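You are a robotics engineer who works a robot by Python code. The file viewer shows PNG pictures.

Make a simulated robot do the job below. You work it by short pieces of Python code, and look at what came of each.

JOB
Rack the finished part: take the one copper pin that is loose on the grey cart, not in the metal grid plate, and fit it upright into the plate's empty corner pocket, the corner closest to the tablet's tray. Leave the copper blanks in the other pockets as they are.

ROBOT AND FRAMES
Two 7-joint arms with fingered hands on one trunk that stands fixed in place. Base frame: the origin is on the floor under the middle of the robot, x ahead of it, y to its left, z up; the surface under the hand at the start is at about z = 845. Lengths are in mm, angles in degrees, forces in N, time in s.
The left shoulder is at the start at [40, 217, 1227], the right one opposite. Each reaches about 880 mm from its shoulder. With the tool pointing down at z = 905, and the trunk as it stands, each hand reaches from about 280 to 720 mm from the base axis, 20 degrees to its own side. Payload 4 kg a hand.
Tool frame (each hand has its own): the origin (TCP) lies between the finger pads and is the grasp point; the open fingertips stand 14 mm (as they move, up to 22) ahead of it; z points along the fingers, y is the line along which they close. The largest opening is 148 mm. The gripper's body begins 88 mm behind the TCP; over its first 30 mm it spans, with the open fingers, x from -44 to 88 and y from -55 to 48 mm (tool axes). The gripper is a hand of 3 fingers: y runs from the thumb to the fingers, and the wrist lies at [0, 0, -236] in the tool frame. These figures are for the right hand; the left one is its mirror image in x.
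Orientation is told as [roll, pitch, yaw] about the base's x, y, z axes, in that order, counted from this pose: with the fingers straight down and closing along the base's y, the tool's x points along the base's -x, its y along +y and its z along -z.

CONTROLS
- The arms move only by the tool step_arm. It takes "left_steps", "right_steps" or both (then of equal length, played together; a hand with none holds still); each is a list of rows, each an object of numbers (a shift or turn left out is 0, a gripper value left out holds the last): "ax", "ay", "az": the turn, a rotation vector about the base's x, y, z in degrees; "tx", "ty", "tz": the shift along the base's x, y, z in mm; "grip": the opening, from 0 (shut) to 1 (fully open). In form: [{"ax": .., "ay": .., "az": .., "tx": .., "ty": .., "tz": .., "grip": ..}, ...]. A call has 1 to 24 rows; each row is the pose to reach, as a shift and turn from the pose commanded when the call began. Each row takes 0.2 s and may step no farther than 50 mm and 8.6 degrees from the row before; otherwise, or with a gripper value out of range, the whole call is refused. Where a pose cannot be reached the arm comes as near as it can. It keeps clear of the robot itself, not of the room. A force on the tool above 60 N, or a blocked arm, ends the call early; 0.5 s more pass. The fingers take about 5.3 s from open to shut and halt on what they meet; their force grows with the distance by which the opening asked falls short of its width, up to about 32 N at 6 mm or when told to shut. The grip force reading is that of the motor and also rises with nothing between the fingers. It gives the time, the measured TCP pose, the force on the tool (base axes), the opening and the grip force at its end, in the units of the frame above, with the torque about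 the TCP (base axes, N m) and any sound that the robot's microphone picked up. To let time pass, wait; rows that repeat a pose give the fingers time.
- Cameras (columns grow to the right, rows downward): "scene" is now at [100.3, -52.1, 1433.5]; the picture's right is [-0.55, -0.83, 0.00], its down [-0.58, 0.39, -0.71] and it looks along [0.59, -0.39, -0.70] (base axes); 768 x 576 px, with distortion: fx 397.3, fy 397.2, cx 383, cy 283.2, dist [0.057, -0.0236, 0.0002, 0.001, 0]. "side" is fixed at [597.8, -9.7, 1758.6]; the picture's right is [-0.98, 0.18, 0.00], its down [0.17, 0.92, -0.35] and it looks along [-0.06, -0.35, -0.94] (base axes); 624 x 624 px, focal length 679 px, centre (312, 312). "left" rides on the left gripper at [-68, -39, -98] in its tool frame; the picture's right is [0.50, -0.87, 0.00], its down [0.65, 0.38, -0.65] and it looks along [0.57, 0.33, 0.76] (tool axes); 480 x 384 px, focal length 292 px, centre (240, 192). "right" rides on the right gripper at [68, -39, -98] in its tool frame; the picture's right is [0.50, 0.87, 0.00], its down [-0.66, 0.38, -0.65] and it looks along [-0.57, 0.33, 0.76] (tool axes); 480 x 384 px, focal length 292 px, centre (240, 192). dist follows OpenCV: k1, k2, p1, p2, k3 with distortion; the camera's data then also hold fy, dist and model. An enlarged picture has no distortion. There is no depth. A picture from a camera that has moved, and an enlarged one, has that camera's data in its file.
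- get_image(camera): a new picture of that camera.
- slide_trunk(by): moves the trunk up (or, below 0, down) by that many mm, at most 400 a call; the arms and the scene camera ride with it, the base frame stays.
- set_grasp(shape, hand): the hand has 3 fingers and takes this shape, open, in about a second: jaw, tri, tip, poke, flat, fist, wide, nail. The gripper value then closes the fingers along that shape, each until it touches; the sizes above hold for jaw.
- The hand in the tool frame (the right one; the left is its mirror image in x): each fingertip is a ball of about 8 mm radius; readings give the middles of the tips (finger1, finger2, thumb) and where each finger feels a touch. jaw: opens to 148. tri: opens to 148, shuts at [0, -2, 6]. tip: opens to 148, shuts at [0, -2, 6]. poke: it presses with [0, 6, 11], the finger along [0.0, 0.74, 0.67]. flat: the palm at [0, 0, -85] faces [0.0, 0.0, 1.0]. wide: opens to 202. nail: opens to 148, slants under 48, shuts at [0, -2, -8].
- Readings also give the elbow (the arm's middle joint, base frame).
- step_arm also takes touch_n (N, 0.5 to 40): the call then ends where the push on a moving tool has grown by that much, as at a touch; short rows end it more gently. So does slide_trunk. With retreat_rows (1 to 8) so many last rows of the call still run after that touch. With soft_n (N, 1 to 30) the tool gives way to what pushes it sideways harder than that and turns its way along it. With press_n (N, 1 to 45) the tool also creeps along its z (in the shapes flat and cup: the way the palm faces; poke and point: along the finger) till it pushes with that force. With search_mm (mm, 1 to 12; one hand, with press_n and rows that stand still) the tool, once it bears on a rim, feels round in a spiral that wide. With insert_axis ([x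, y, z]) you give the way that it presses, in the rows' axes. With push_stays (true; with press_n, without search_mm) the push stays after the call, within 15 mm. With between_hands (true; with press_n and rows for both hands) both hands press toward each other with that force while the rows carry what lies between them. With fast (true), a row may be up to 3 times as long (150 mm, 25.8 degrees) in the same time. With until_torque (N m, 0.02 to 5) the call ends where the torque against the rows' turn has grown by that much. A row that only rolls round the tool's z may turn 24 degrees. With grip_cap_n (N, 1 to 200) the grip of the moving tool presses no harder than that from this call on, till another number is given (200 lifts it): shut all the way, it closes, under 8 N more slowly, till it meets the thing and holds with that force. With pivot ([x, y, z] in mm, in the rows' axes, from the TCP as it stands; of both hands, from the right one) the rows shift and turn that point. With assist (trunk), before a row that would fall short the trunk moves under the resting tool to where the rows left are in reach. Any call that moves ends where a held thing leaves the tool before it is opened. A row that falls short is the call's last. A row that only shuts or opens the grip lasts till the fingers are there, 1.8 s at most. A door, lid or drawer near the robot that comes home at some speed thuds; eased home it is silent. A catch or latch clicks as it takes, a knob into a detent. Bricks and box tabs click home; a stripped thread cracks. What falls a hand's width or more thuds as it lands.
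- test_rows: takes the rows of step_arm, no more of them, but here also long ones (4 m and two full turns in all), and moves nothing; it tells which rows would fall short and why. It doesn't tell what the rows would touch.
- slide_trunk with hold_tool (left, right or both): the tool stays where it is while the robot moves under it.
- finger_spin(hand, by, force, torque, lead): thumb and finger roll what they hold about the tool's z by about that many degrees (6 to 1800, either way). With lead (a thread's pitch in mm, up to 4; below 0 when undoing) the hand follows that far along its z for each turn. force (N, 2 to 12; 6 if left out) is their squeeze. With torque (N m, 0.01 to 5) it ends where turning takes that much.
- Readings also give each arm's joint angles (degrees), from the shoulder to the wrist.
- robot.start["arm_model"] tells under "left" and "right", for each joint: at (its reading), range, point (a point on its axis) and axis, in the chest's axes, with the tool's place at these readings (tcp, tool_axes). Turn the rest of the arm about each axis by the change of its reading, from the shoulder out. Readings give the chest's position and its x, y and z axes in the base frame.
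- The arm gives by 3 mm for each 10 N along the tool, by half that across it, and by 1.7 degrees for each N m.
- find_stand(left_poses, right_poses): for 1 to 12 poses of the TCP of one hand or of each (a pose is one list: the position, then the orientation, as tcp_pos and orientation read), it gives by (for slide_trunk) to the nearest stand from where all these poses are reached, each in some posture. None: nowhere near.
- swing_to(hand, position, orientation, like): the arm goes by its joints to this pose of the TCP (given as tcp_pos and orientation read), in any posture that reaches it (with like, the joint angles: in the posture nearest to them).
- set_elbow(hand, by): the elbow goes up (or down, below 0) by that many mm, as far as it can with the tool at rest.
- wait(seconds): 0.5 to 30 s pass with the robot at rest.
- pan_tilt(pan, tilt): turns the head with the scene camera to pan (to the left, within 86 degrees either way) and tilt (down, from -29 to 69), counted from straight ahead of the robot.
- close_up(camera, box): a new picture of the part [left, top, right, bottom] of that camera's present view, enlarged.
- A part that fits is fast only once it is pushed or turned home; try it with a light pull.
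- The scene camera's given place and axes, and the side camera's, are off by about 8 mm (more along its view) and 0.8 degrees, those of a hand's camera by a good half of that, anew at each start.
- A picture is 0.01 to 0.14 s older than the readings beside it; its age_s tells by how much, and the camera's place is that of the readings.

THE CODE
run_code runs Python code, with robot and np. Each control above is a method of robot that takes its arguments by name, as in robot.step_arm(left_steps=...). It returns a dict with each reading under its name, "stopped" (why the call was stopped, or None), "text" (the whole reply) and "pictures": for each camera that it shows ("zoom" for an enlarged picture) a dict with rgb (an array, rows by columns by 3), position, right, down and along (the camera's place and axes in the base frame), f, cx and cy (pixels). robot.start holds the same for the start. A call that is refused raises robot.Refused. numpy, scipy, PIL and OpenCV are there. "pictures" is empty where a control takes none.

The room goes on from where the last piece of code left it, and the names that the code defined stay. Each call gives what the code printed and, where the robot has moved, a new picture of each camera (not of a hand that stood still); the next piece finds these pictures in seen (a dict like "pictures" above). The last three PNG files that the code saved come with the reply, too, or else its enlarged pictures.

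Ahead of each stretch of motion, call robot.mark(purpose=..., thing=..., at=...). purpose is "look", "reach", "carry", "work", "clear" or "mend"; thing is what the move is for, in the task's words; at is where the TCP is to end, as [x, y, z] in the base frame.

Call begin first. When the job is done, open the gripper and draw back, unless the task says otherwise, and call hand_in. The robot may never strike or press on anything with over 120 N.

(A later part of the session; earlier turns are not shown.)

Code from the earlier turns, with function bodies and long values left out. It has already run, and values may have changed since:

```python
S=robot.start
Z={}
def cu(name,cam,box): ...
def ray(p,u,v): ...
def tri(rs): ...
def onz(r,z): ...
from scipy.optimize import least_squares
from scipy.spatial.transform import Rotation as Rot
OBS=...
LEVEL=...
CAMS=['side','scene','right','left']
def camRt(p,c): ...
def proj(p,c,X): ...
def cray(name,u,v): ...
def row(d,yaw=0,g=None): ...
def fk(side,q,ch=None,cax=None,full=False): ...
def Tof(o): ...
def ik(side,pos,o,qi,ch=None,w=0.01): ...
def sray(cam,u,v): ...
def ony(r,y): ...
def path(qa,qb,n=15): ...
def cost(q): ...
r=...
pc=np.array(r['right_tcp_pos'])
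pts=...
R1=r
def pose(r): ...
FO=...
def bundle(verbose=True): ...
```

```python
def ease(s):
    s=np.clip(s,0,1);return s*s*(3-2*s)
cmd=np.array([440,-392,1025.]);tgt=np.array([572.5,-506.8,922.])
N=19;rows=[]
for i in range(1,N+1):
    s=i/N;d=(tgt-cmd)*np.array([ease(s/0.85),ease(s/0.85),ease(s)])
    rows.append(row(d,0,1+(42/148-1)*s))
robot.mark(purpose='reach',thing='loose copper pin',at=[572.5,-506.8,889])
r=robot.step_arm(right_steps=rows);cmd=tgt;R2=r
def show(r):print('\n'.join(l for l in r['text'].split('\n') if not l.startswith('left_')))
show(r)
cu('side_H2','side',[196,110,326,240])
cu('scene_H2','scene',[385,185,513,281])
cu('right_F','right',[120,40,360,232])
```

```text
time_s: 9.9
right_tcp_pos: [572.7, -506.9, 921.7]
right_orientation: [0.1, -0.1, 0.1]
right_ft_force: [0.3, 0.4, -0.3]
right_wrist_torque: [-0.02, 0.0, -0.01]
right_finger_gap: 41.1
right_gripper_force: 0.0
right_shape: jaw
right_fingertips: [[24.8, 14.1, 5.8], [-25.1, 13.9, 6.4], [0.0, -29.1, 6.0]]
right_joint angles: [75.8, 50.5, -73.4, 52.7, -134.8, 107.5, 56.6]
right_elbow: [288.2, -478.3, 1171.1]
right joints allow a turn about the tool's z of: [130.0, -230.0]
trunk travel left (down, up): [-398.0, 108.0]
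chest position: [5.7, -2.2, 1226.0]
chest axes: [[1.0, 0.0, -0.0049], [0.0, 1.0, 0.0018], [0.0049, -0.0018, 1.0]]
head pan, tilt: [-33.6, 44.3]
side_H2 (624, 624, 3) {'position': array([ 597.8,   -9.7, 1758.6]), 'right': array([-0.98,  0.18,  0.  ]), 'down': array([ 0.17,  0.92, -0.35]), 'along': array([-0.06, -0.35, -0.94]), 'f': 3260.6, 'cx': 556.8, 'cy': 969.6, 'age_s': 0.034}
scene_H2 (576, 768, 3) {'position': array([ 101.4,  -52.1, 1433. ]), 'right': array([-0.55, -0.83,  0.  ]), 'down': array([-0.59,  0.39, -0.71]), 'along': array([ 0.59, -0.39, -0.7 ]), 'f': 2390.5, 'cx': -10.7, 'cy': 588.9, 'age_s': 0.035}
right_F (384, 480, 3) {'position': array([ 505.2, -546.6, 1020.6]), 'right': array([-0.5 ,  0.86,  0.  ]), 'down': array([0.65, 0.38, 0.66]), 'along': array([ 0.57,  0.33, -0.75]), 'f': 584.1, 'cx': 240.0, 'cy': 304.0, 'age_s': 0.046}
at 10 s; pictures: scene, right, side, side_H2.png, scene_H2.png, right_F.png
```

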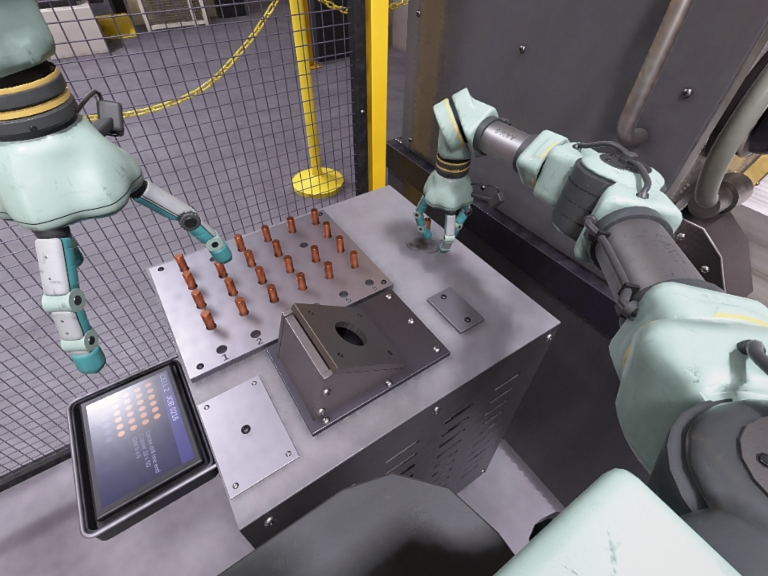

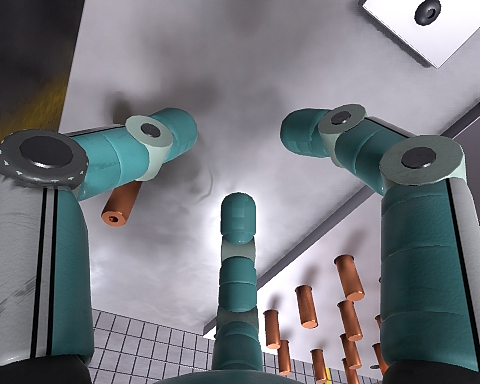

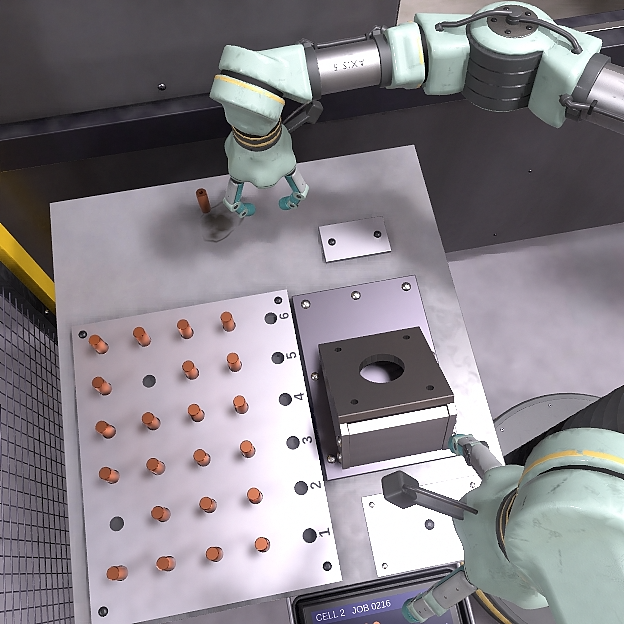

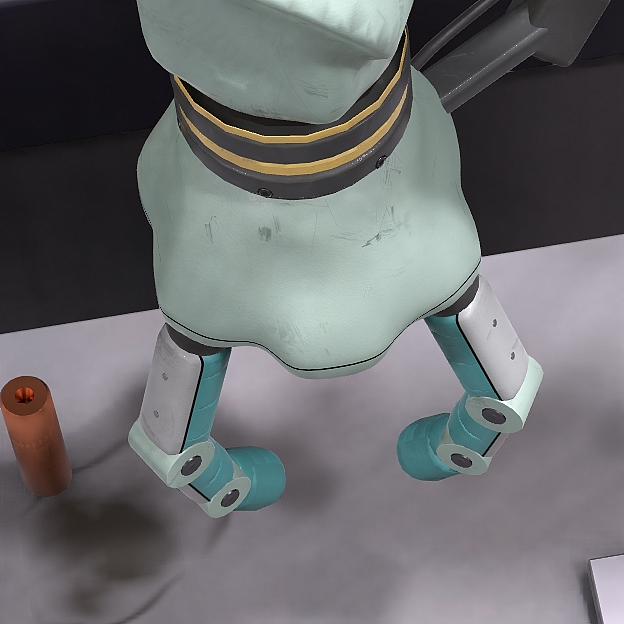

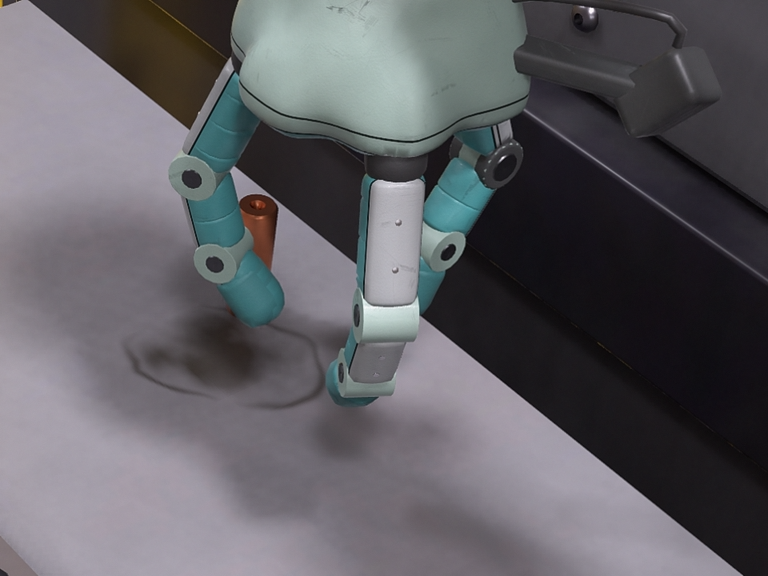

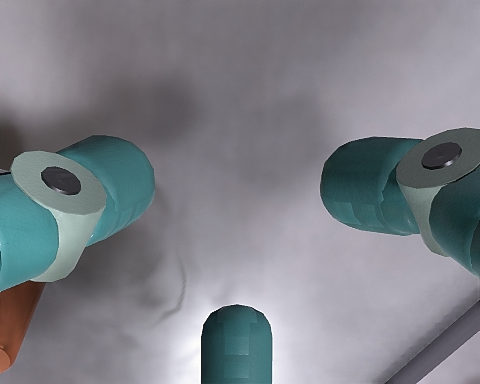

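```python
cu('side_pin2','side',[152,150,256,254])
cu('scene_pin2','scene',[380,195,476,267])
cu('right_pin2','right',[70,150,180,238])
```

```text
side_pin2 (624, 624, 3) {'position': array([ 597.8,   -9.7, 1758.6]), 'right': array([-0.98,  0.18,  0.  ]), 'down': array([ 0.17,  0.92, -0.35]), 'along': array([-0.06, -0.35, -0.94]), 'f': 4075.8, 'cx': 960.0, 'cy': 972.0, 'age_s': 0.034}
scene_pin2 (576, 768, 3) {'position': array([ 101.4,  -52.1, 1433. ]), 'right': array([-0.55, -0.83,  0.  ]), 'down': array([-0.59,  0.39, -0.71]), 'along': array([ 0.59, -0.39, -0.7 ]), 'f': 3188.2, 'cx': 24.5, 'cy': 705.7, 'age_s': 0.035}
right_pin2 (384, 480, 3) {'position': array([ 505.2, -546.6, 1020.6]), 'right': array([-0.5 ,  0.86,  0.  ]), 'down': array([0.65, 0.38, 0.66]), 'along': array([ 0.57,  0.33, -0.75]), 'f': 1274.3, 'cx': 741.8, 'cy': 183.3, 'age_s': 0.046}
at 10 s; pictures: side_pin2.png, scene_pin2.png, right_pin2.png
```

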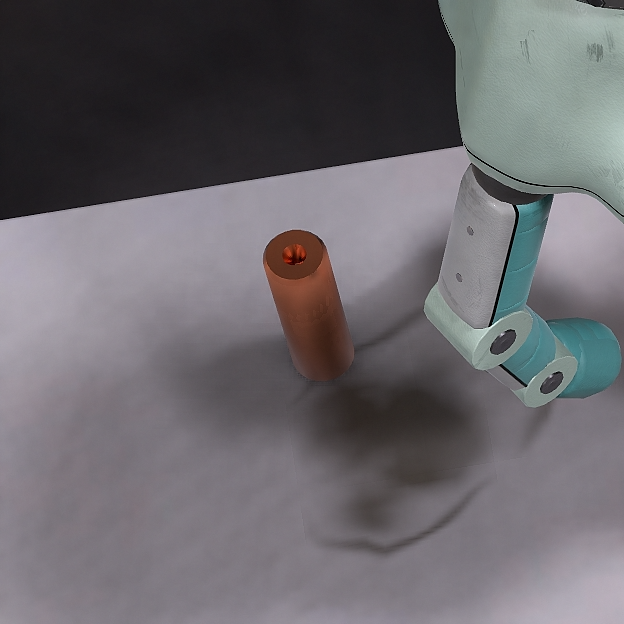

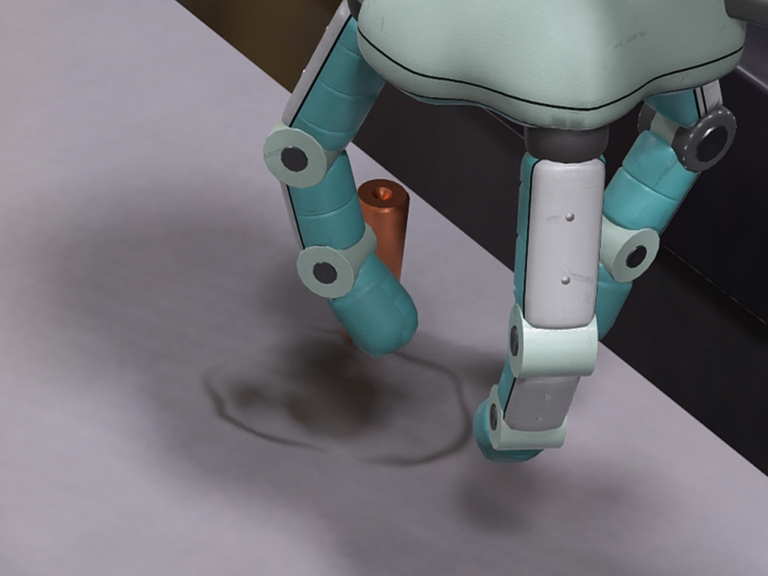

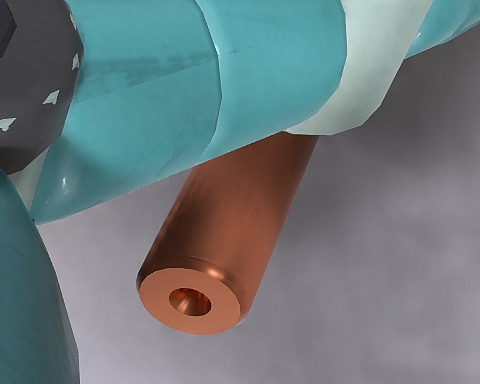

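```python
OBS['pin2']=[('side_pin2',294.5,254.5),('scene_pin2',383.5,193),('right_pin2',190,302)]
Z['right_2']=seen['right']
OBS['sp_d']+=[('right_2',437,68)]
FO+=[('side_H2',R2,'d2',30,1,230.5,497.5),('side_H2',R2,'m2',30,1,191,465.5),('side_H2',R2,'d2',150,-1,462,460.5),('side_H2',R2,'m2',150,-1,494,416),
('scene_H2',R2,'d2',30,1,214.5,264.5),('scene_H2',R2,'m2',30,1,191,179),('scene_H2',R2,'d2',150,-1,340.5,373),('scene_H2',R2,'m2',150,-1,356.5,316),('scene_H2',R2,'d2',270,-1,447.5,252.5),
('right_F',R2,'d2',270,-1,61,180.5),('right_F',R2,'d2',150,1,441.5,156)]
C,P=bundle();print(P['pin2'],P['d2'],P['m2'])
print(onz(cray('side_pin2',323,353),P['pin2'][2]-50))
for p in ([P['pin2'][0],P['pin2'][1],922],[P['pin2'][0],P['pin2'][1],888]):
    print(p,robot.test_rows(right_steps=[row(np.array(p)-cmd)])['text'])
```

```text
cost 108.44917665108564 157
side [-3.92  2.17 -5.93  0.33  0.21  0.42] [1.3  1.6  2.07 0.09 0.08 0.07]
scene [-7.87 -0.26  5.77 -0.57  0.53 -0.38] [1.   1.59 1.6  0.07 0.07 0.07]
right [-1.27  2.61  2.25 -0.06  0.12 -0.14] [0.27 1.33 1.52 0.06 0.06 0.08]
left [ 2.59 -3.53 -4.86  0.49  0.21  0.12] [1.55 1.7  2.2  0.21 0.2  0.21]
pintop [ 572.67 -508.64  894.31] [0.31 0.33 2.07] [0.2, 0.4, 0.7, 2.2, 0.6]
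h1 [596.51 -48.15 857.01] [0.6  0.64 2.08] [0.4, 0.5]
h2 [ 596.28 -107.97  857.07] [0.53 0.56 2.08] [0.2, 0.1, 0.5]
h6 [ 595.39 -347.42  857.04] [0.38 0.38 2.08] [0.3, 0.6, 0.3, 1.4]
wt1 [ 537.72 -170.43  955.96] [0.45 0.52 2.05] [0.5, 0.5, 1.6]
sp_a [ 499.63 -480.72  851.79] [0.35 0.36 2.06] [0.5, 0.5, 1.6, 0.8]
d [77.81  8.43 15.71]
d2 [42.07  6.66  8.27]
m [66.05  8.55 46.65]
m2 [54.04  7.72 40.64]
[ -0.3   1.4  -1.5   0.4  -1.1  -1.   -1.    0.2  -0.6   0.8   0.6   1.8
   0.7  -0.1   1.6   1.6  -1.2   0.5   2.5   1.8   1.8   0.8   2.7   0.6
   1.7  -0.6  -3.6  -1.3  -1.1   0.2  -2.   -0.1  -0.1  -3.3  -2.3  -2.2
   3.2   2.9   1.6  -0.2   2.1  -0.9   0.2   1.2  -4.5  -2.   -0.6  -0.3
   2.7   0.8  -0.3  -0.    1.4  -2.4   1.   -0.4  -0.1   6.   -6.  -14.1
   0.5  12.3]
[ 662.9  -546.96  894.41] [42.07  6.66  8.27] [54.04  7.72 40.64]
[ 663.11 -547.94  844.41]
[np.float64(662.9046798453686), np.float64(-546.9633930656198), 922] right hand would fall short: row 1 (row 1: the arm is stretched; short by 61.0 mm and 0.0 degrees; no clear posture reaches the last pose from here; it does with the tool turned by [-21.0, -21.0, 0.0] degrees about the base axes; with assist the robot looks for a place from which the rows are in reach)
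right fingertips at the last pose, as now bent (base frame): [[638.0, -533.0, 916.0], [688.0, -533.0, 916.0], [663.0, -576.0, 916.0]]
[np.float64(662.9046798453686), np.float64(-546.9633930656198), 888] right hand would fall short: row 1 (row 1: the arm is stretched; short by 66.0 mm and 0.0 degrees; no clear posture reaches the last pose from here; with assist the robot looks for a place from which the rows are in reach)
right fingertips at the last pose, as now bent (base frame): [[638.0, -533.0, 882.0], [688.0, -533.0, 882.0], [663.0, -576.0, 882.0]]
at 10 s; pictures: scene, side
```

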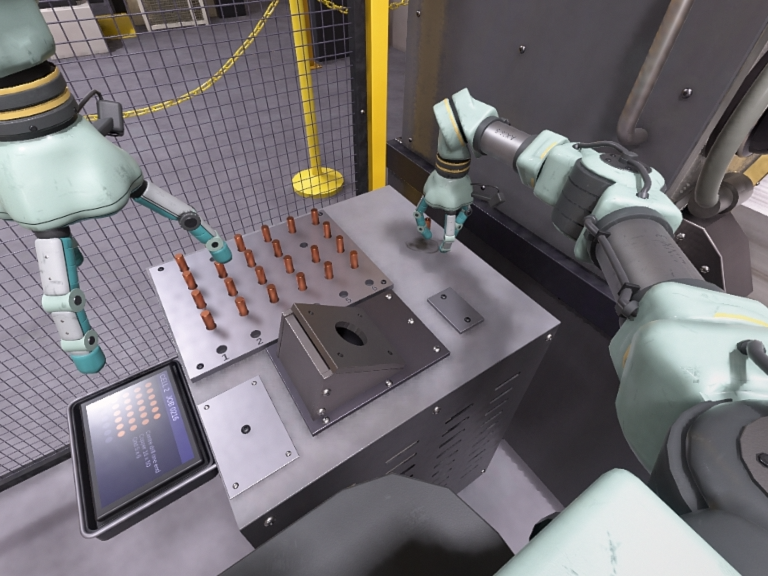

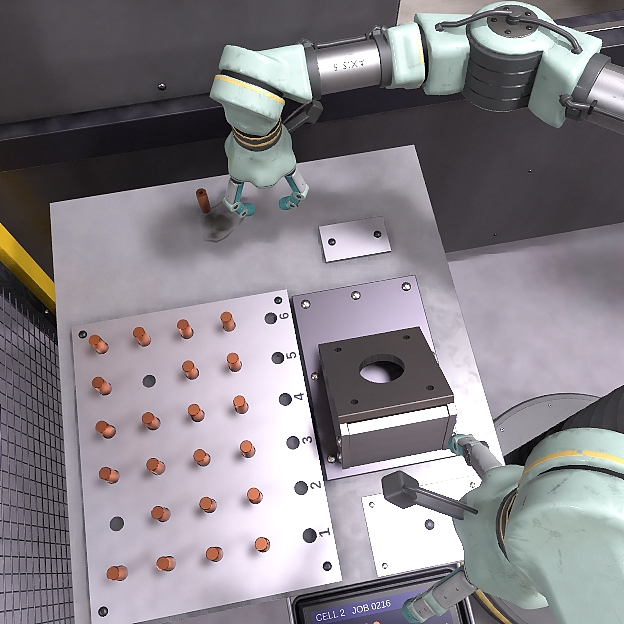

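```python
FO=[(n,rd,k+('t' if a==270 else ''),a,s,u,v) for n,rd,k,a,s,u,v in FO]
C,P=bundle();print(P['pin2'])
pin=P['pin2'].copy()
out=np.array([np.cos(np.radians(-30)),np.sin(np.radians(-30)),0])
ax=np.cross([0,0,-1],out)
def rowr(d,rv=(0,0,0),g=None):
    r={'tx':float(d[0]),'ty':float(d[1]),'tz':float(d[2]),'ax':float(rv[0]),'ay':float(rv[1]),'az':float(rv[2])}
    if g is not None:r['grip']=float(g)
    return r
for th in (17,19,21,23,25):
    Rt=Rot.from_rotvec(ax*np.radians(th));zt=Rt.apply([0,0,-1])
    g=np.array([pin[0],pin[1],pin[2]-13.5])-6*zt
    t=robot.test_rows(right_steps=[rowr(g-35*zt-cmd,ax*th),rowr(g-cmd,ax*th),rowr(g+[0,0,50]-cmd,ax*th)])
    q,e=ik('right',g,Rt.as_euler('xyz',degrees=True),np.array(R2['right_joint angles']))
    print(th,g,zt,q.round(0),round(e,1),t['text'])
```

```text
cost 37.05409560616096 151
side [-3.36  0.12 -5.33  0.15  0.21  0.21] [1.38 1.71 2.08 0.1  0.09 0.08]
scene [-4.55  0.6   5.89 -0.55  0.22 -0.47] [1.13 1.59 1.61 0.07 0.08 0.07]
right [ 0.35  2.74  3.03 -0.1   0.09 -0.39] [0.43 1.34 1.53 0.07 0.07 0.09]
left [ 2.84 -3.02 -3.97  0.42  0.3   0.05] [1.56 1.7  2.2  0.21 0.2  0.21]
pintop [ 572.91 -507.05  894.43] [0.32 0.42 2.07] [0.2, 0.6, 0.7, 1.7, 0.5]
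h1 [595.15 -47.18 857.23] [0.61 0.69 2.08] [0.1, 0.1]
h2 [ 595.12 -107.    857.25] [0.54 0.62 2.08] [0.3, 0.4, 0.4]
h6 [ 595.03 -346.08  857.23] [0.38 0.46 2.08] [0.3, 0.6, 0.2, 1.0]
wt1 [ 536.77 -169.93  955.79] [0.46 0.58 2.05] [0.4, 0.4, 1.1]
sp_a [ 499.89 -479.42  851.86] [0.37 0.44 2.06] [0.5, 0.7, 1.5, 0.4]
d [77.66  7.88 14.88]
d2 [43.7   8.08  8.31]
d2t [38.56  7.65 12.45]
dt [76.72  9.41 15.83]
m [65.93  8.24 45.83]
m2 [54.63  8.78 40.53]
[-0.7  0.1 -1.2  0.  -0.1 -1.   0.1  0.9  0.4  0.4  1.1  1.8  1.3 -0.1
  1.4  1.7  0.6  0.6  0.7  0.3  0.7  0.2  2.2  0.4  1.2 -0.  -2.2 -2.
 -0.4 -0.1 -1.6 -0.3 -0.6 -3.3 -1.2 -1.3  0.2 -0.9 -3.4 -0.1  0.4  1.1
  0.5  0.7 -0.9 -0.2  0.2  0.1  0.3  0.2  0.2 -0.1  1.  -0.4  0.7 -0.4
 -0.1 -0.1  0.  -0.1  0.5 -0.1]
[ 663.15 -545.11  894.14]
17 [ 661.63 -544.23  886.38] [ 0.25 -0.15 -0.96] [  75.   34.  -68.   17. -133.   78.   51.] 0.0 every row is in reach
right fingertips at the last pose, as now bent (base frame): [[639.0, -532.0, 922.0], [688.0, -531.0, 935.0], [663.0, -574.0, 935.0]]
19 [ 661.45 -544.13  886.31] [ 0.28 -0.16 -0.95] [  72.   39.  -67.   29. -136.   78.   58.] 0.0 every row is in reach
right fingertips at the last pose, as now bent (base frame): [[640.0, -532.0, 921.0], [687.0, -531.0, 935.0], [663.0, -574.0, 935.0]]
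21 [ 661.28 -544.03  886.24] [ 0.31 -0.18 -0.93] [  70.   42.  -66.   36. -137.   77.   63.] 0.0 every row is in reach
right fingertips at the last pose, as now bent (base frame): [[640.0, -532.0, 920.0], [687.0, -531.0, 936.0], [662.0, -574.0, 936.0]]
23 [ 661.12 -543.93  886.16] [ 0.34 -0.2  -0.92] [  69.   44.  -65.   42. -139.   76.   67.] 0.0 every row is in reach
right fingertips at the last pose, as now bent (base frame): [[640.0, -532.0, 919.0], [687.0, -530.0, 936.0], [662.0, -574.0, 936.0]]
25 [ 660.95 -543.84  886.08] [ 0.37 -0.21 -0.91] [  67.   45.  -65.   46. -141.   75.   71.] 0.0 every row is in reach
right fingertips at the last pose, as now bent (base frame): [[641.0, -532.0, 919.0], [687.0, -530.0, 937.0], [662.0, -573.0, 937.0]]
at 10 s; pictures: scene, side
```

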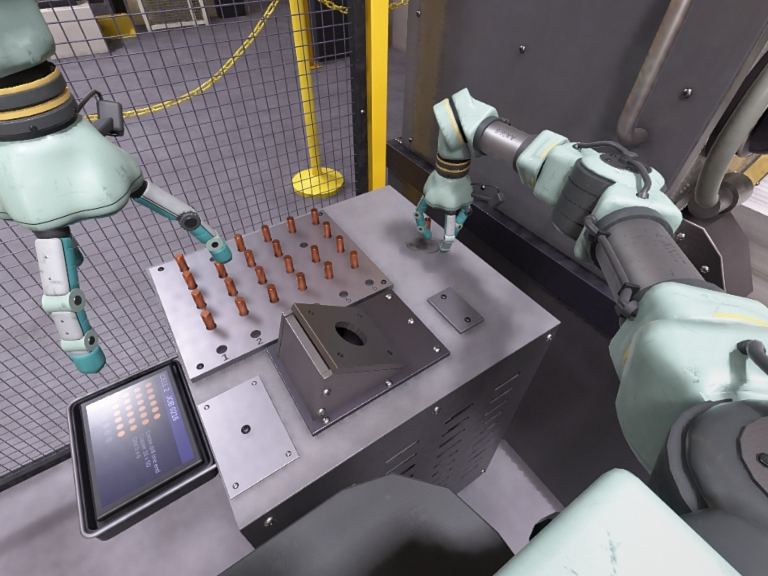

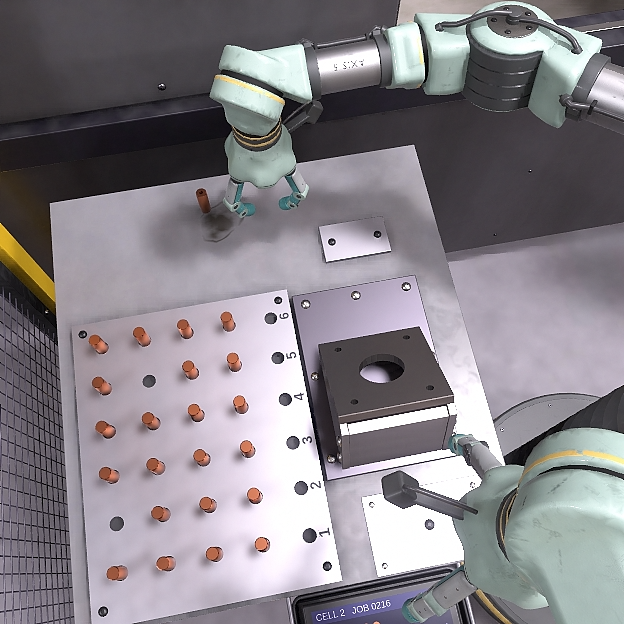

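```python
th=19;Rt=Rot.from_rotvec(ax*np.radians(th));zt=Rt.apply([0,0,-1])
g=np.array([pin[0],pin[1],pin[2]-13.5])-6*zt-0.5*out
Pm=g-36*zt;N=12;rows=[]
for i in range(1,N+1):
    s=ease(i/N)
    p=(1-s)**3*cmd+3*(1-s)**2*s*(0.5*cmd+0.5*Pm)+3*(1-s)*s*s*Pm+s**3*g
    rows.append(rowr(p-cmd,ax*th*ease(i/N/0.7)))
t=robot.test_rows(right_steps=rows);print(t['text'])
assert 'every row is in reach' in t['text']
robot.mark(purpose='reach',thing='loose copper pin',at=[float(v) for v in g])
r=robot.step_arm(right_steps=rows);cmd=g.copy();R3=r
show(r)
cu('side_H3','side',[152,150,256,254])
cu('scene_H3','scene',[380,195,476,267])
cu('right_G','right',[140,60,340,220])
```

```text
every row is in reach
right fingertips at the last pose, as now bent (base frame): [[639.0, -532.0, 871.0], [687.0, -530.0, 885.0], [662.0, -573.0, 885.0]]
time_s: 13.4
right_tcp_pos: [661.6, -543.2, 886.2]
right_orientation: [-9.9, -16.3, 1.5]
right_ft_force: [0.1, 0.0, -0.5]
right_wrist_torque: [0.0, -0.05, 0.01]
right_finger_gap: 41.1
right_gripper_force: 0.2
right_shape: jaw
right_fingertips: [[24.8, 14.1, 5.8], [-25.1, 13.9, 6.4], [0.0, -29.1, 6.0]]
right_joint angles: [71.2, 41.8, -65.9, 36.9, -138.1, 80.2, 61.6]
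right_elbow: [320.1, -438.8, 1143.2]
right joints allow a turn about the tool's z of: [120.0, -240.0]
trunk travel left (down, up): [-398.0, 108.0]
chest position: [5.8, -2.2, 1226.0]
chest axes: [[1.0, 0.0, -0.0049], [0.0, 1.0, 0.0018], [0.0049, -0.0018, 1.0]]
head pan, tilt: [-33.6, 44.3]
side_H3 (624, 624, 3) {'position': array([ 597.8,   -9.7, 1758.6]), 'right': array([-0.98,  0.18,  0.  ]), 'down': array([ 0.17,  0.92, -0.35]), 'along': array([-0.06, -0.35, -0.94]), 'f': 4075.8, 'cx': 960.0, 'cy': 972.0, 'age_s': 0.047}
scene_H3 (576, 768, 3) {'position': array([ 101.5,  -52. , 1433. ]), 'right': array([-0.55, -0.83,  0.  ]), 'down': array([-0.59,  0.39, -0.71]), 'along': array([ 0.59, -0.4 , -0.7 ]), 'f': 3188.2, 'cx': 24.5, 'cy': 705.7, 'age_s': 0.048}
right_G (384, 480, 3) {'position': array([ 567.6, -567.5,  967. ]), 'right': array([-0.46,  0.84, -0.28]), 'down': array([0.45, 0.5 , 0.74]), 'along': array([ 0.76,  0.21, -0.61]), 'f': 700.9, 'cx': 240.0, 'cy': 316.8, 'age_s': 0.026}
at 13 s; pictures: scene, right, side, side_H3.png, scene_H3.png, right_G.png
```

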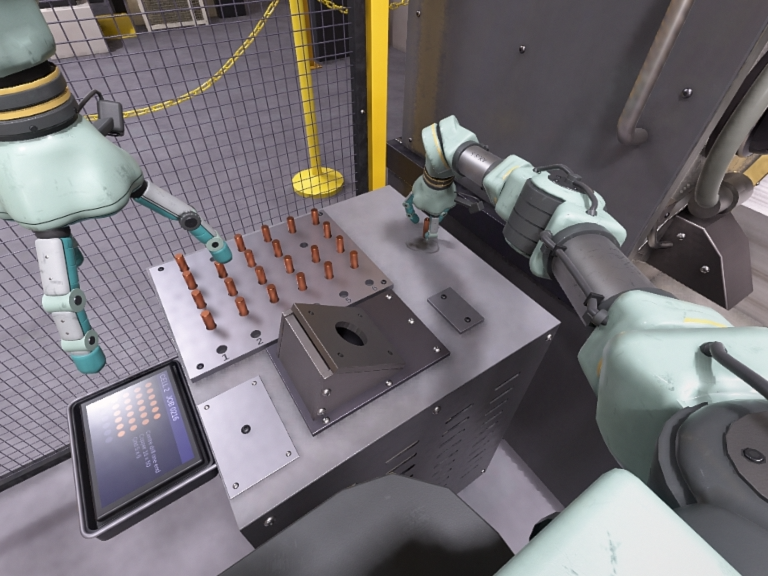

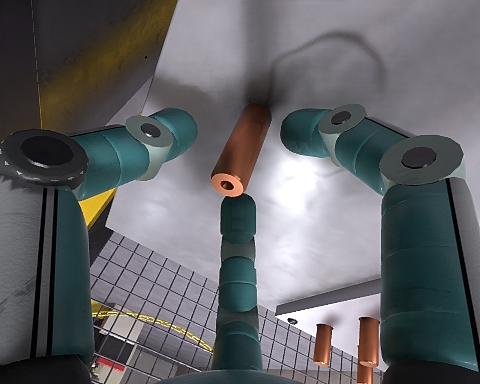

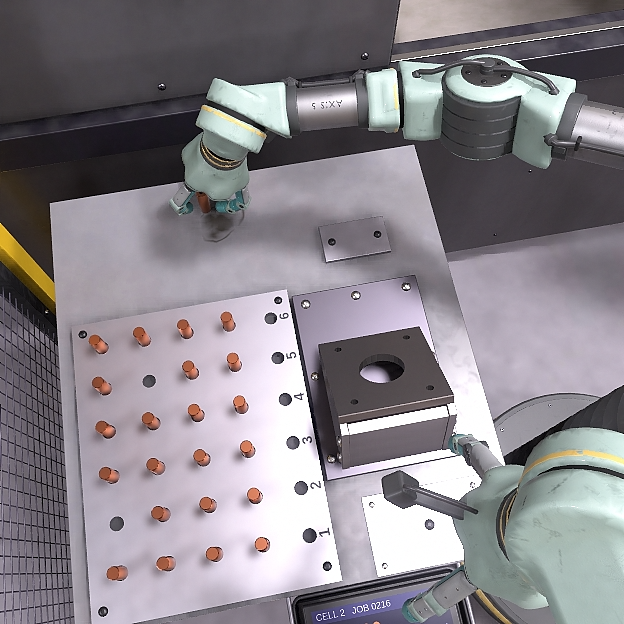

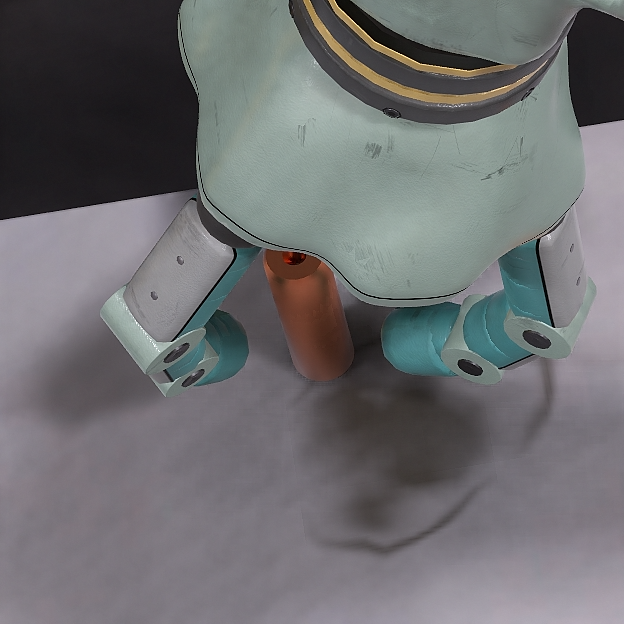

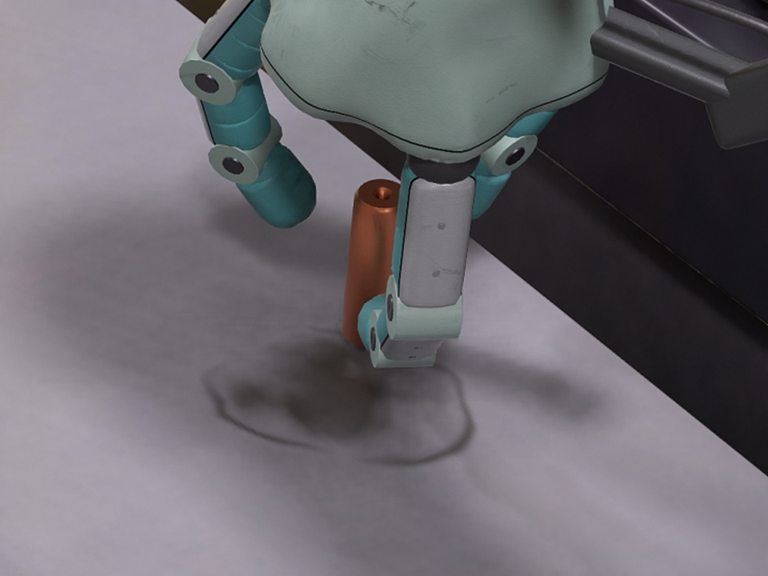

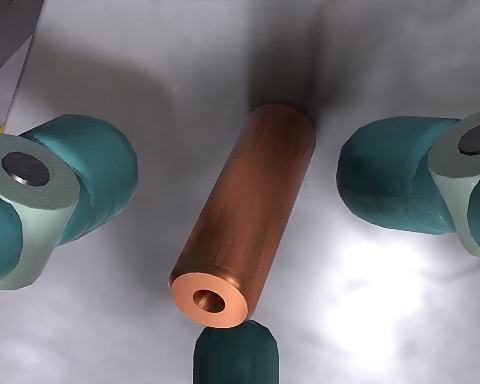

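```python
print(proj(Z['right_G'],C['right'],[pin,pin-[0,0,50]]))
print(onz(cray('right_G',209,300.5),pin[2]),tri([cray('right_G',209,300.5),cray('side_pin2',294.5,254.5)]))
robot.mark(purpose='reach',thing='loose copper pin',at=[float(v) for v in g])
r=robot.step_arm(right_steps=[{'grip':0.0}],grip_cap_n=18);R4=r
show(r)
cu('side_H4','side',[152,150,256,254])
cu('scene_H4','scene',[380,195,476,267])
cu('right_G4','right',[140,60,340,220])
```

```text
[[209.79 301.41]
 [283.08 131.1 ]]
[ 663.04 -545.32  894.14] (array([ 663.22, -545.25,  893.97]), [0.0, 0.0])
time_s: 15.3
right_tcp_pos: [660.9, -543.8, 886.6]
right_orientation: [-9.7, -16.2, 1.4]
right_ft_force: [-0.3, 1.1, -0.5]
right_mean force: [0.06, 0.03, 0.19]
right_wrist_torque: [-0.01, -0.02, 0.0]
right_finger_gap: 12.7
right_gripper_force: 18.0
right_shape: jaw
right_fingertips: [[11.1, 5.9, 5.6], [-11.4, 6.8, 6.1], [0.4, -12.8, 5.6]]
right_touch: [[7.0, 3.9, 7.1], [-7.5, 3.3, 5.1], [0.2, -7.9, 3.7]]
right_joint angles: [71.2, 41.7, -65.9, 36.7, -138.0, 80.2, 61.5]
right_elbow: [320.4, -438.7, 1146.4]
right joints allow a turn about the tool's z of: [120.0, -240.0]
trunk travel left (down, up): [-398.0, 108.0]
chest position: [6.0, -2.2, 1226.0]
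chest axes: [[1.0, 0.0, -0.0051], [0.0, 1.0, 0.0018], [0.0051, -0.0018, 1.0]]
head pan, tilt: [-33.6, 44.3]
side_H4 (624, 624, 3) {'position': array([ 597.8,   -9.7, 1758.6]), 'right': array([-0.98,  0.18,  0.  ]), 'down': array([ 0.17,  0.92, -0.35]), 'along': array([-0.06, -0.35, -0.94]), 'f': 4075.8, 'cx': 960.0, 'cy': 972.0, 'age_s': 0.045}
scene_H4 (576, 768, 3) {'position': array([ 101.8,  -52.1, 1433. ]), 'right': array([-0.55, -0.83,  0.  ]), 'down': array([-0.59,  0.39, -0.71]), 'along': array([ 0.59, -0.4 , -0.7 ]), 'f': 3188.2, 'cx': 24.5, 'cy': 705.7, 'age_s': 0.047}
right_G4 (384, 480, 3) {'position': array([ 568.8, -567.8,  966.1]), 'right': array([-0.46,  0.84, -0.28]), 'down': array([0.45, 0.5 , 0.74]), 'along': array([ 0.76,  0.21, -0.61]), 'f': 700.9, 'cx': 240.0, 'cy': 316.8, 'age_s': 0.024}
at 15 s; pictures: scene, right, side, side_H4.png, scene_H4.png, right_G4.png
```

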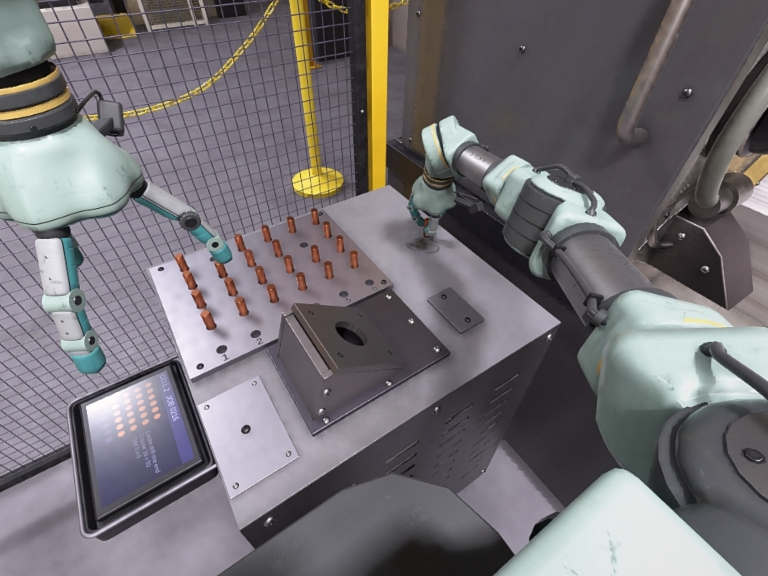

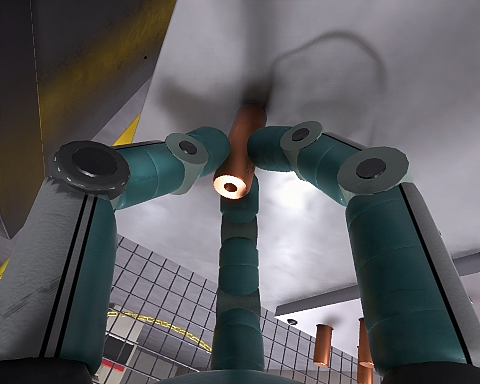

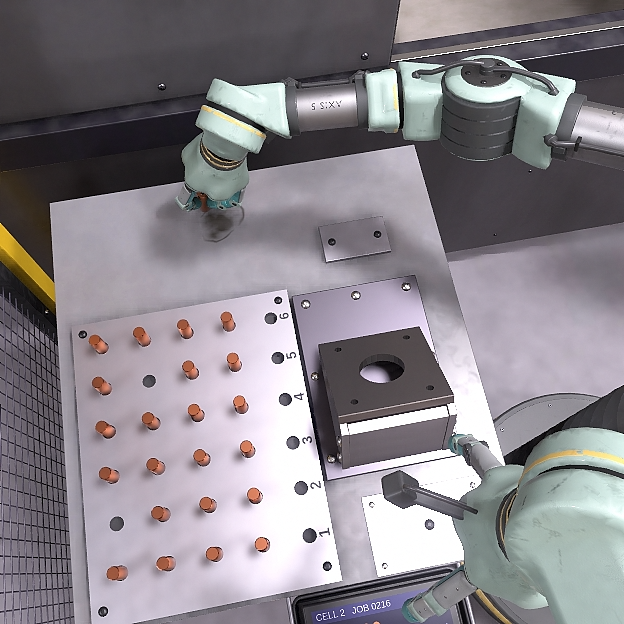

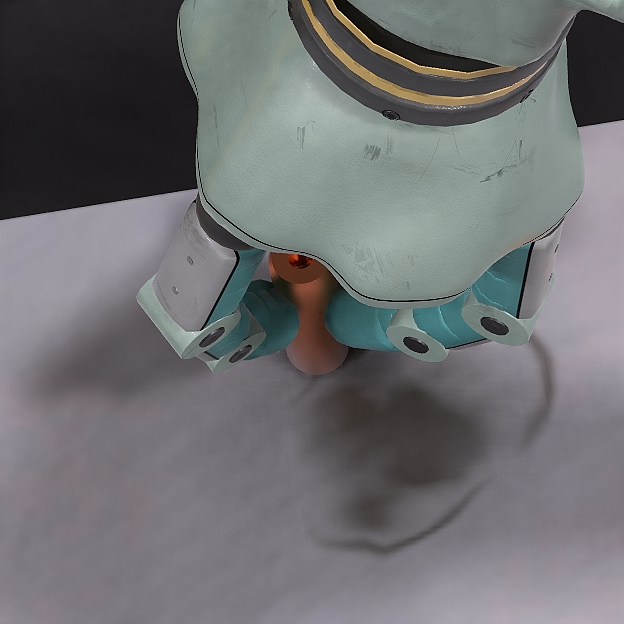

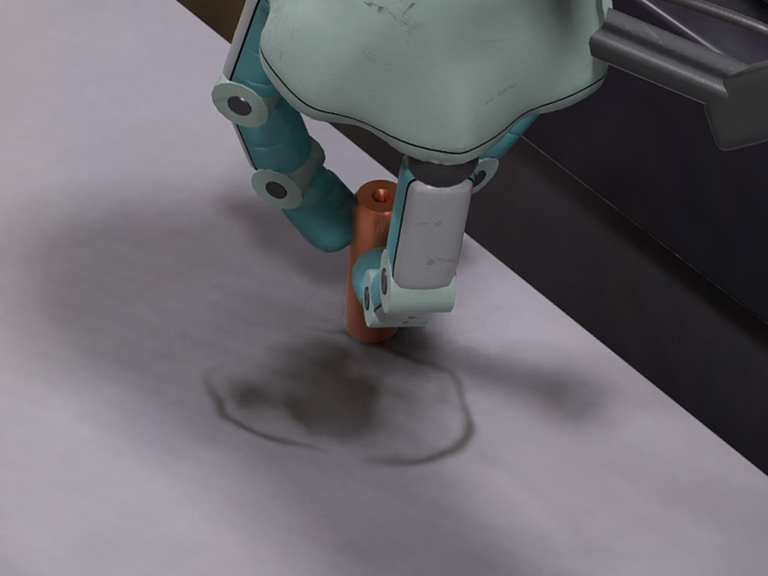

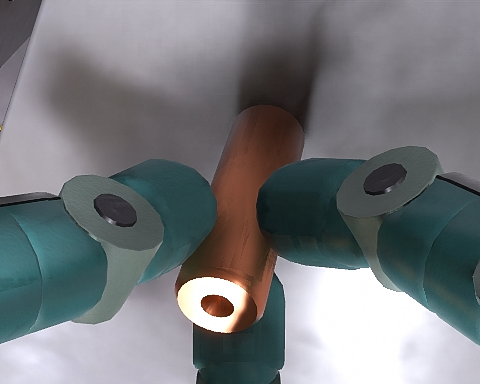

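```python
from scipy.interpolate import PchipInterpolator
def spline(pts,N):
    pts=np.array(pts,float);L=np.r_[0,np.cumsum(np.linalg.norm(np.diff(pts,axis=0),axis=1))]
    f=PchipInterpolator(L/L[-1],pts)
    return f(ease(np.arange(1,N+1)/N))
tgt=np.array([592.,-45.5,918.])
pp=spline([cmd,cmd+[-2,1,30],[645,-505,955],[614,-370,976],[608,-200,982],[598,-90,970],[592.5,-49,942],tgt],24)
rows=[rowr(p-cmd) for p in pp]
lrows=[rowr(np.array([0,200,0])*ease((i+1)/17)) for i in range(24)]
t=robot.test_rows(right_steps=rows,left_steps=lrows);print(t['text'])
assert 'fall short' not in t['text']
robot.mark(purpose='carry',thing='copper pin',at=[592,-45.5,887])
r=robot.step_arm(right_steps=rows,left_steps=lrows);cmd=tgt.copy();R5=r
print(r['text'])
cu('side_H5','side',[258,484,362,588])
cu('scene_H5','scene',[156,290,268,374])
cu('right_G5','right',[150,40,370,216])
```

```text
every row is in reach
left fingertips at the last pose, as now bent (base frame): [[522.0, 242.0, 1161.0], [380.0, 242.0, 1161.0], [451.0, 119.0, 1161.0]]
right fingertips at the last pose, as now bent (base frame): [[583.0, -41.0, 909.0], [604.0, -39.0, 914.0], [593.0, -59.0, 915.0]]
time_s: 21.5
left_tcp_pos: [450.8, 202.3, 1166.7]
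left_orientation: [-0.1, 0.1, 0.0]
left_ft_force: [0.8, -0.1, -0.5]
left_wrist_torque: [0.0, 0.0, 0.01]
left_finger_gap: 148.0
left_gripper_force: 0.1
left_shape: jaw
left_fingertips: [[-70.8, 40.3, 6.7], [70.7, 41.0, 5.8], [0.3, -82.0, 6.6]]
left_joint angles: [116.8, 41.6, -94.2, 105.5, -108.5, 120.8, -66.6]
left_elbow: [300.4, 438.7, 1359.7]
right_tcp_pos: [592.6, -45.9, 918.8]
right_orientation: [-10.0, -16.3, 1.6]
right_ft_force: [-0.3, 0.8, -1.3]
right_wrist_torque: [-0.03, 0.01, -0.02]
right_finger_gap: 12.8
right_gripper_force: 18.1
right_shape: jaw
right_fingertips: [[10.6, 7.0, 5.1], [-11.4, 6.8, 6.1], [0.4, -12.8, 5.6]]
right_touch: [[7.4, 4.0, 7.9], [-7.2, 4.2, 4.8], [0.2, -7.4, 3.5]]
right_joint angles: [84.5, 11.0, -97.0, 81.2, -145.2, 102.8, 130.9]
right_elbow: [403.3, -256.1, 1188.3]
left joints allow a turn about the tool's z of: [100.0, -260.0]
right joints allow a turn about the tool's z of: [50.0, -320.0]
trunk travel left (down, up): [-398.0, 108.0]
chest position: [5.6, 0.8, 1226.6]
chest axes: [[1.0, 0.0, -0.005], [0.0, 1.0, -0.0008], [0.005, 0.0008, 1.0]]
head pan, tilt: [-33.6, 44.3]
side_H5 (624, 624, 3) {'position': array([ 597.8,   -9.7, 1758.6]), 'right': array([-0.98,  0.18,  0.  ]), 'down': array([ 0.17,  0.92, -0.35]), 'along': array([-0.06, -0.35, -0.94]), 'f': 4075.8, 'cx': 324.0, 'cy': -1032.0, 'age_s': 0.039}
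scene_H5 (576, 768, 3) {'position': array([ 101.6,  -48.3, 1433.3]), 'right': array([-0.55, -0.83,  0.  ]), 'down': array([-0.59,  0.39, -0.71]), 'along': array([ 0.59, -0.4 , -0.7 ]), 'f': 2738.8, 'cx': 1549.2, 'cy': -45.9, 'age_s': 0.041}
right_G5 (384, 480, 3) {'position': array([499.7, -70.7, 999.4]), 'right': array([-0.46,  0.84, -0.28]), 'down': array([0.45, 0.5 , 0.74]), 'along': array([ 0.76,  0.21, -0.61]), 'f': 637.1, 'cx': 196.4, 'cy': 331.6, 'age_s': 0.051}
at 22 s; pictures: scene, right, left, side, side_H5.png, scene_H5.png, right_G5.png
```

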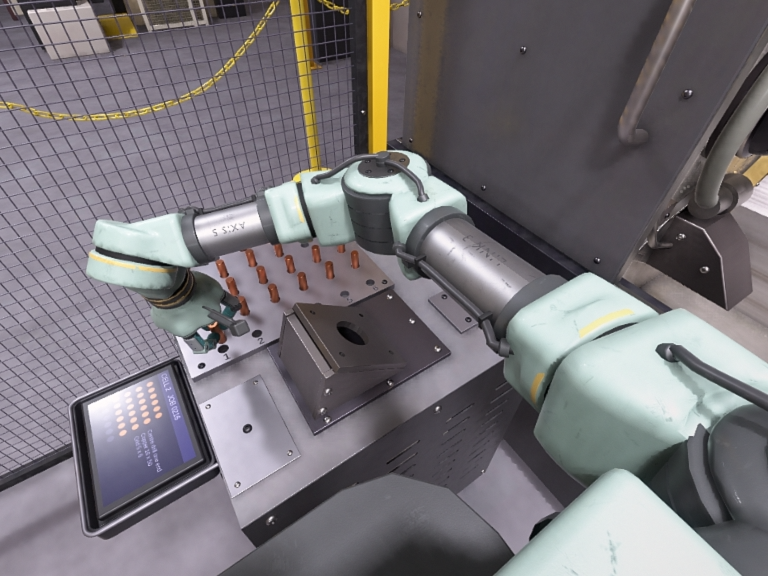

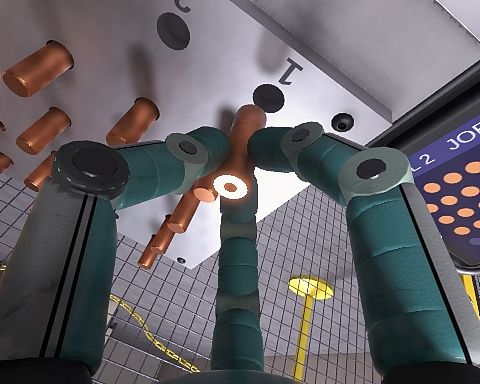

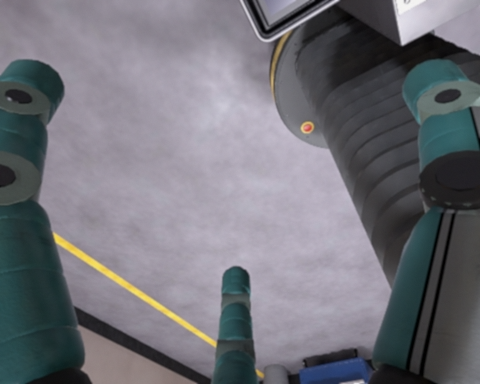

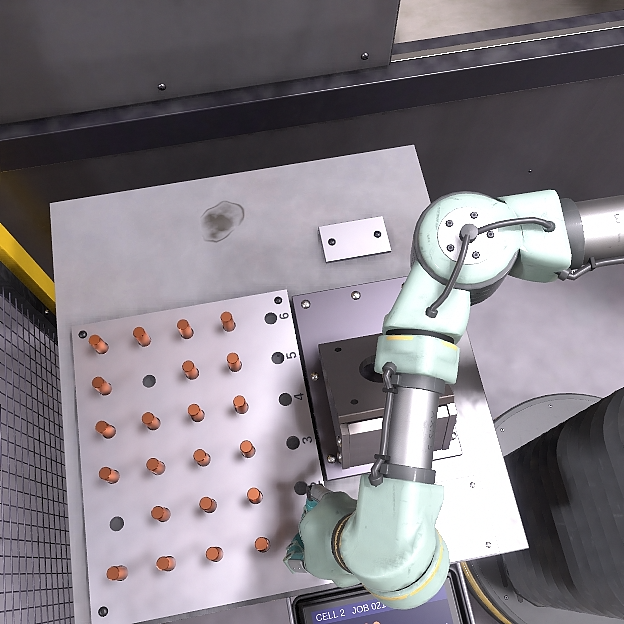

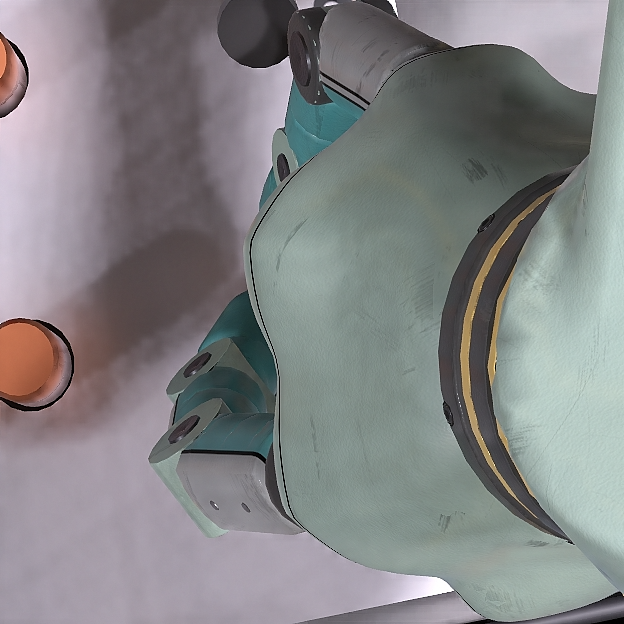

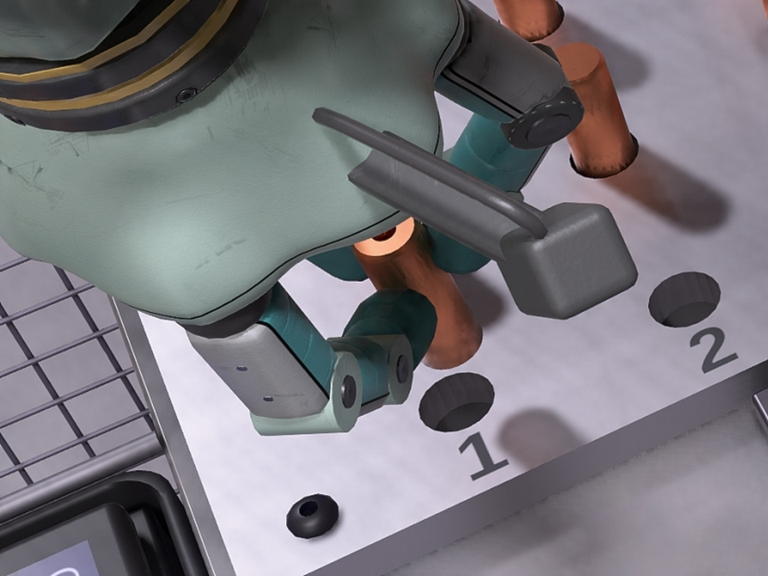

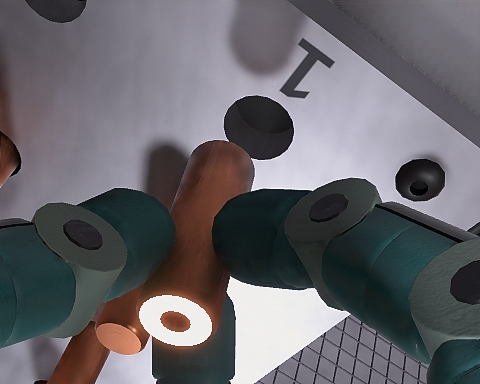

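```python
cu('scene_I5','scene',[192,314,256,362])
cu('right_I5','right',[215,75,295,139])
cu('right_J5','right',[140,60,340,220])
```

```text
scene_I5 (576, 768, 3) {'position': array([ 101.6,  -48.3, 1433.3]), 'right': array([-0.55, -0.83,  0.  ]), 'down': array([-0.59,  0.39, -0.71]), 'along': array([ 0.59, -0.4 , -0.7 ]), 'f': 4784.9, 'cx': 2281.7, 'cy': -366.7, 'age_s': 0.041}
right_I5 (384, 480, 3) {'position': array([499.7, -70.7, 999.4]), 'right': array([-0.46,  0.84, -0.28]), 'down': array([0.45, 0.5 , 0.74]), 'along': array([ 0.76,  0.21, -0.61]), 'f': 1752.2, 'cx': 150.0, 'cy': 702.0, 'age_s': 0.051}
right_J5 (384, 480, 3) {'position': array([499.7, -70.7, 999.4]), 'right': array([-0.46,  0.84, -0.28]), 'down': array([0.45, 0.5 , 0.74]), 'along': array([ 0.76,  0.21, -0.61]), 'f': 700.9, 'cx': 240.0, 'cy': 316.8, 'age_s': 0.051}
at 22 s; pictures: scene_I5.png, right_I5.png, right_J5.png
```

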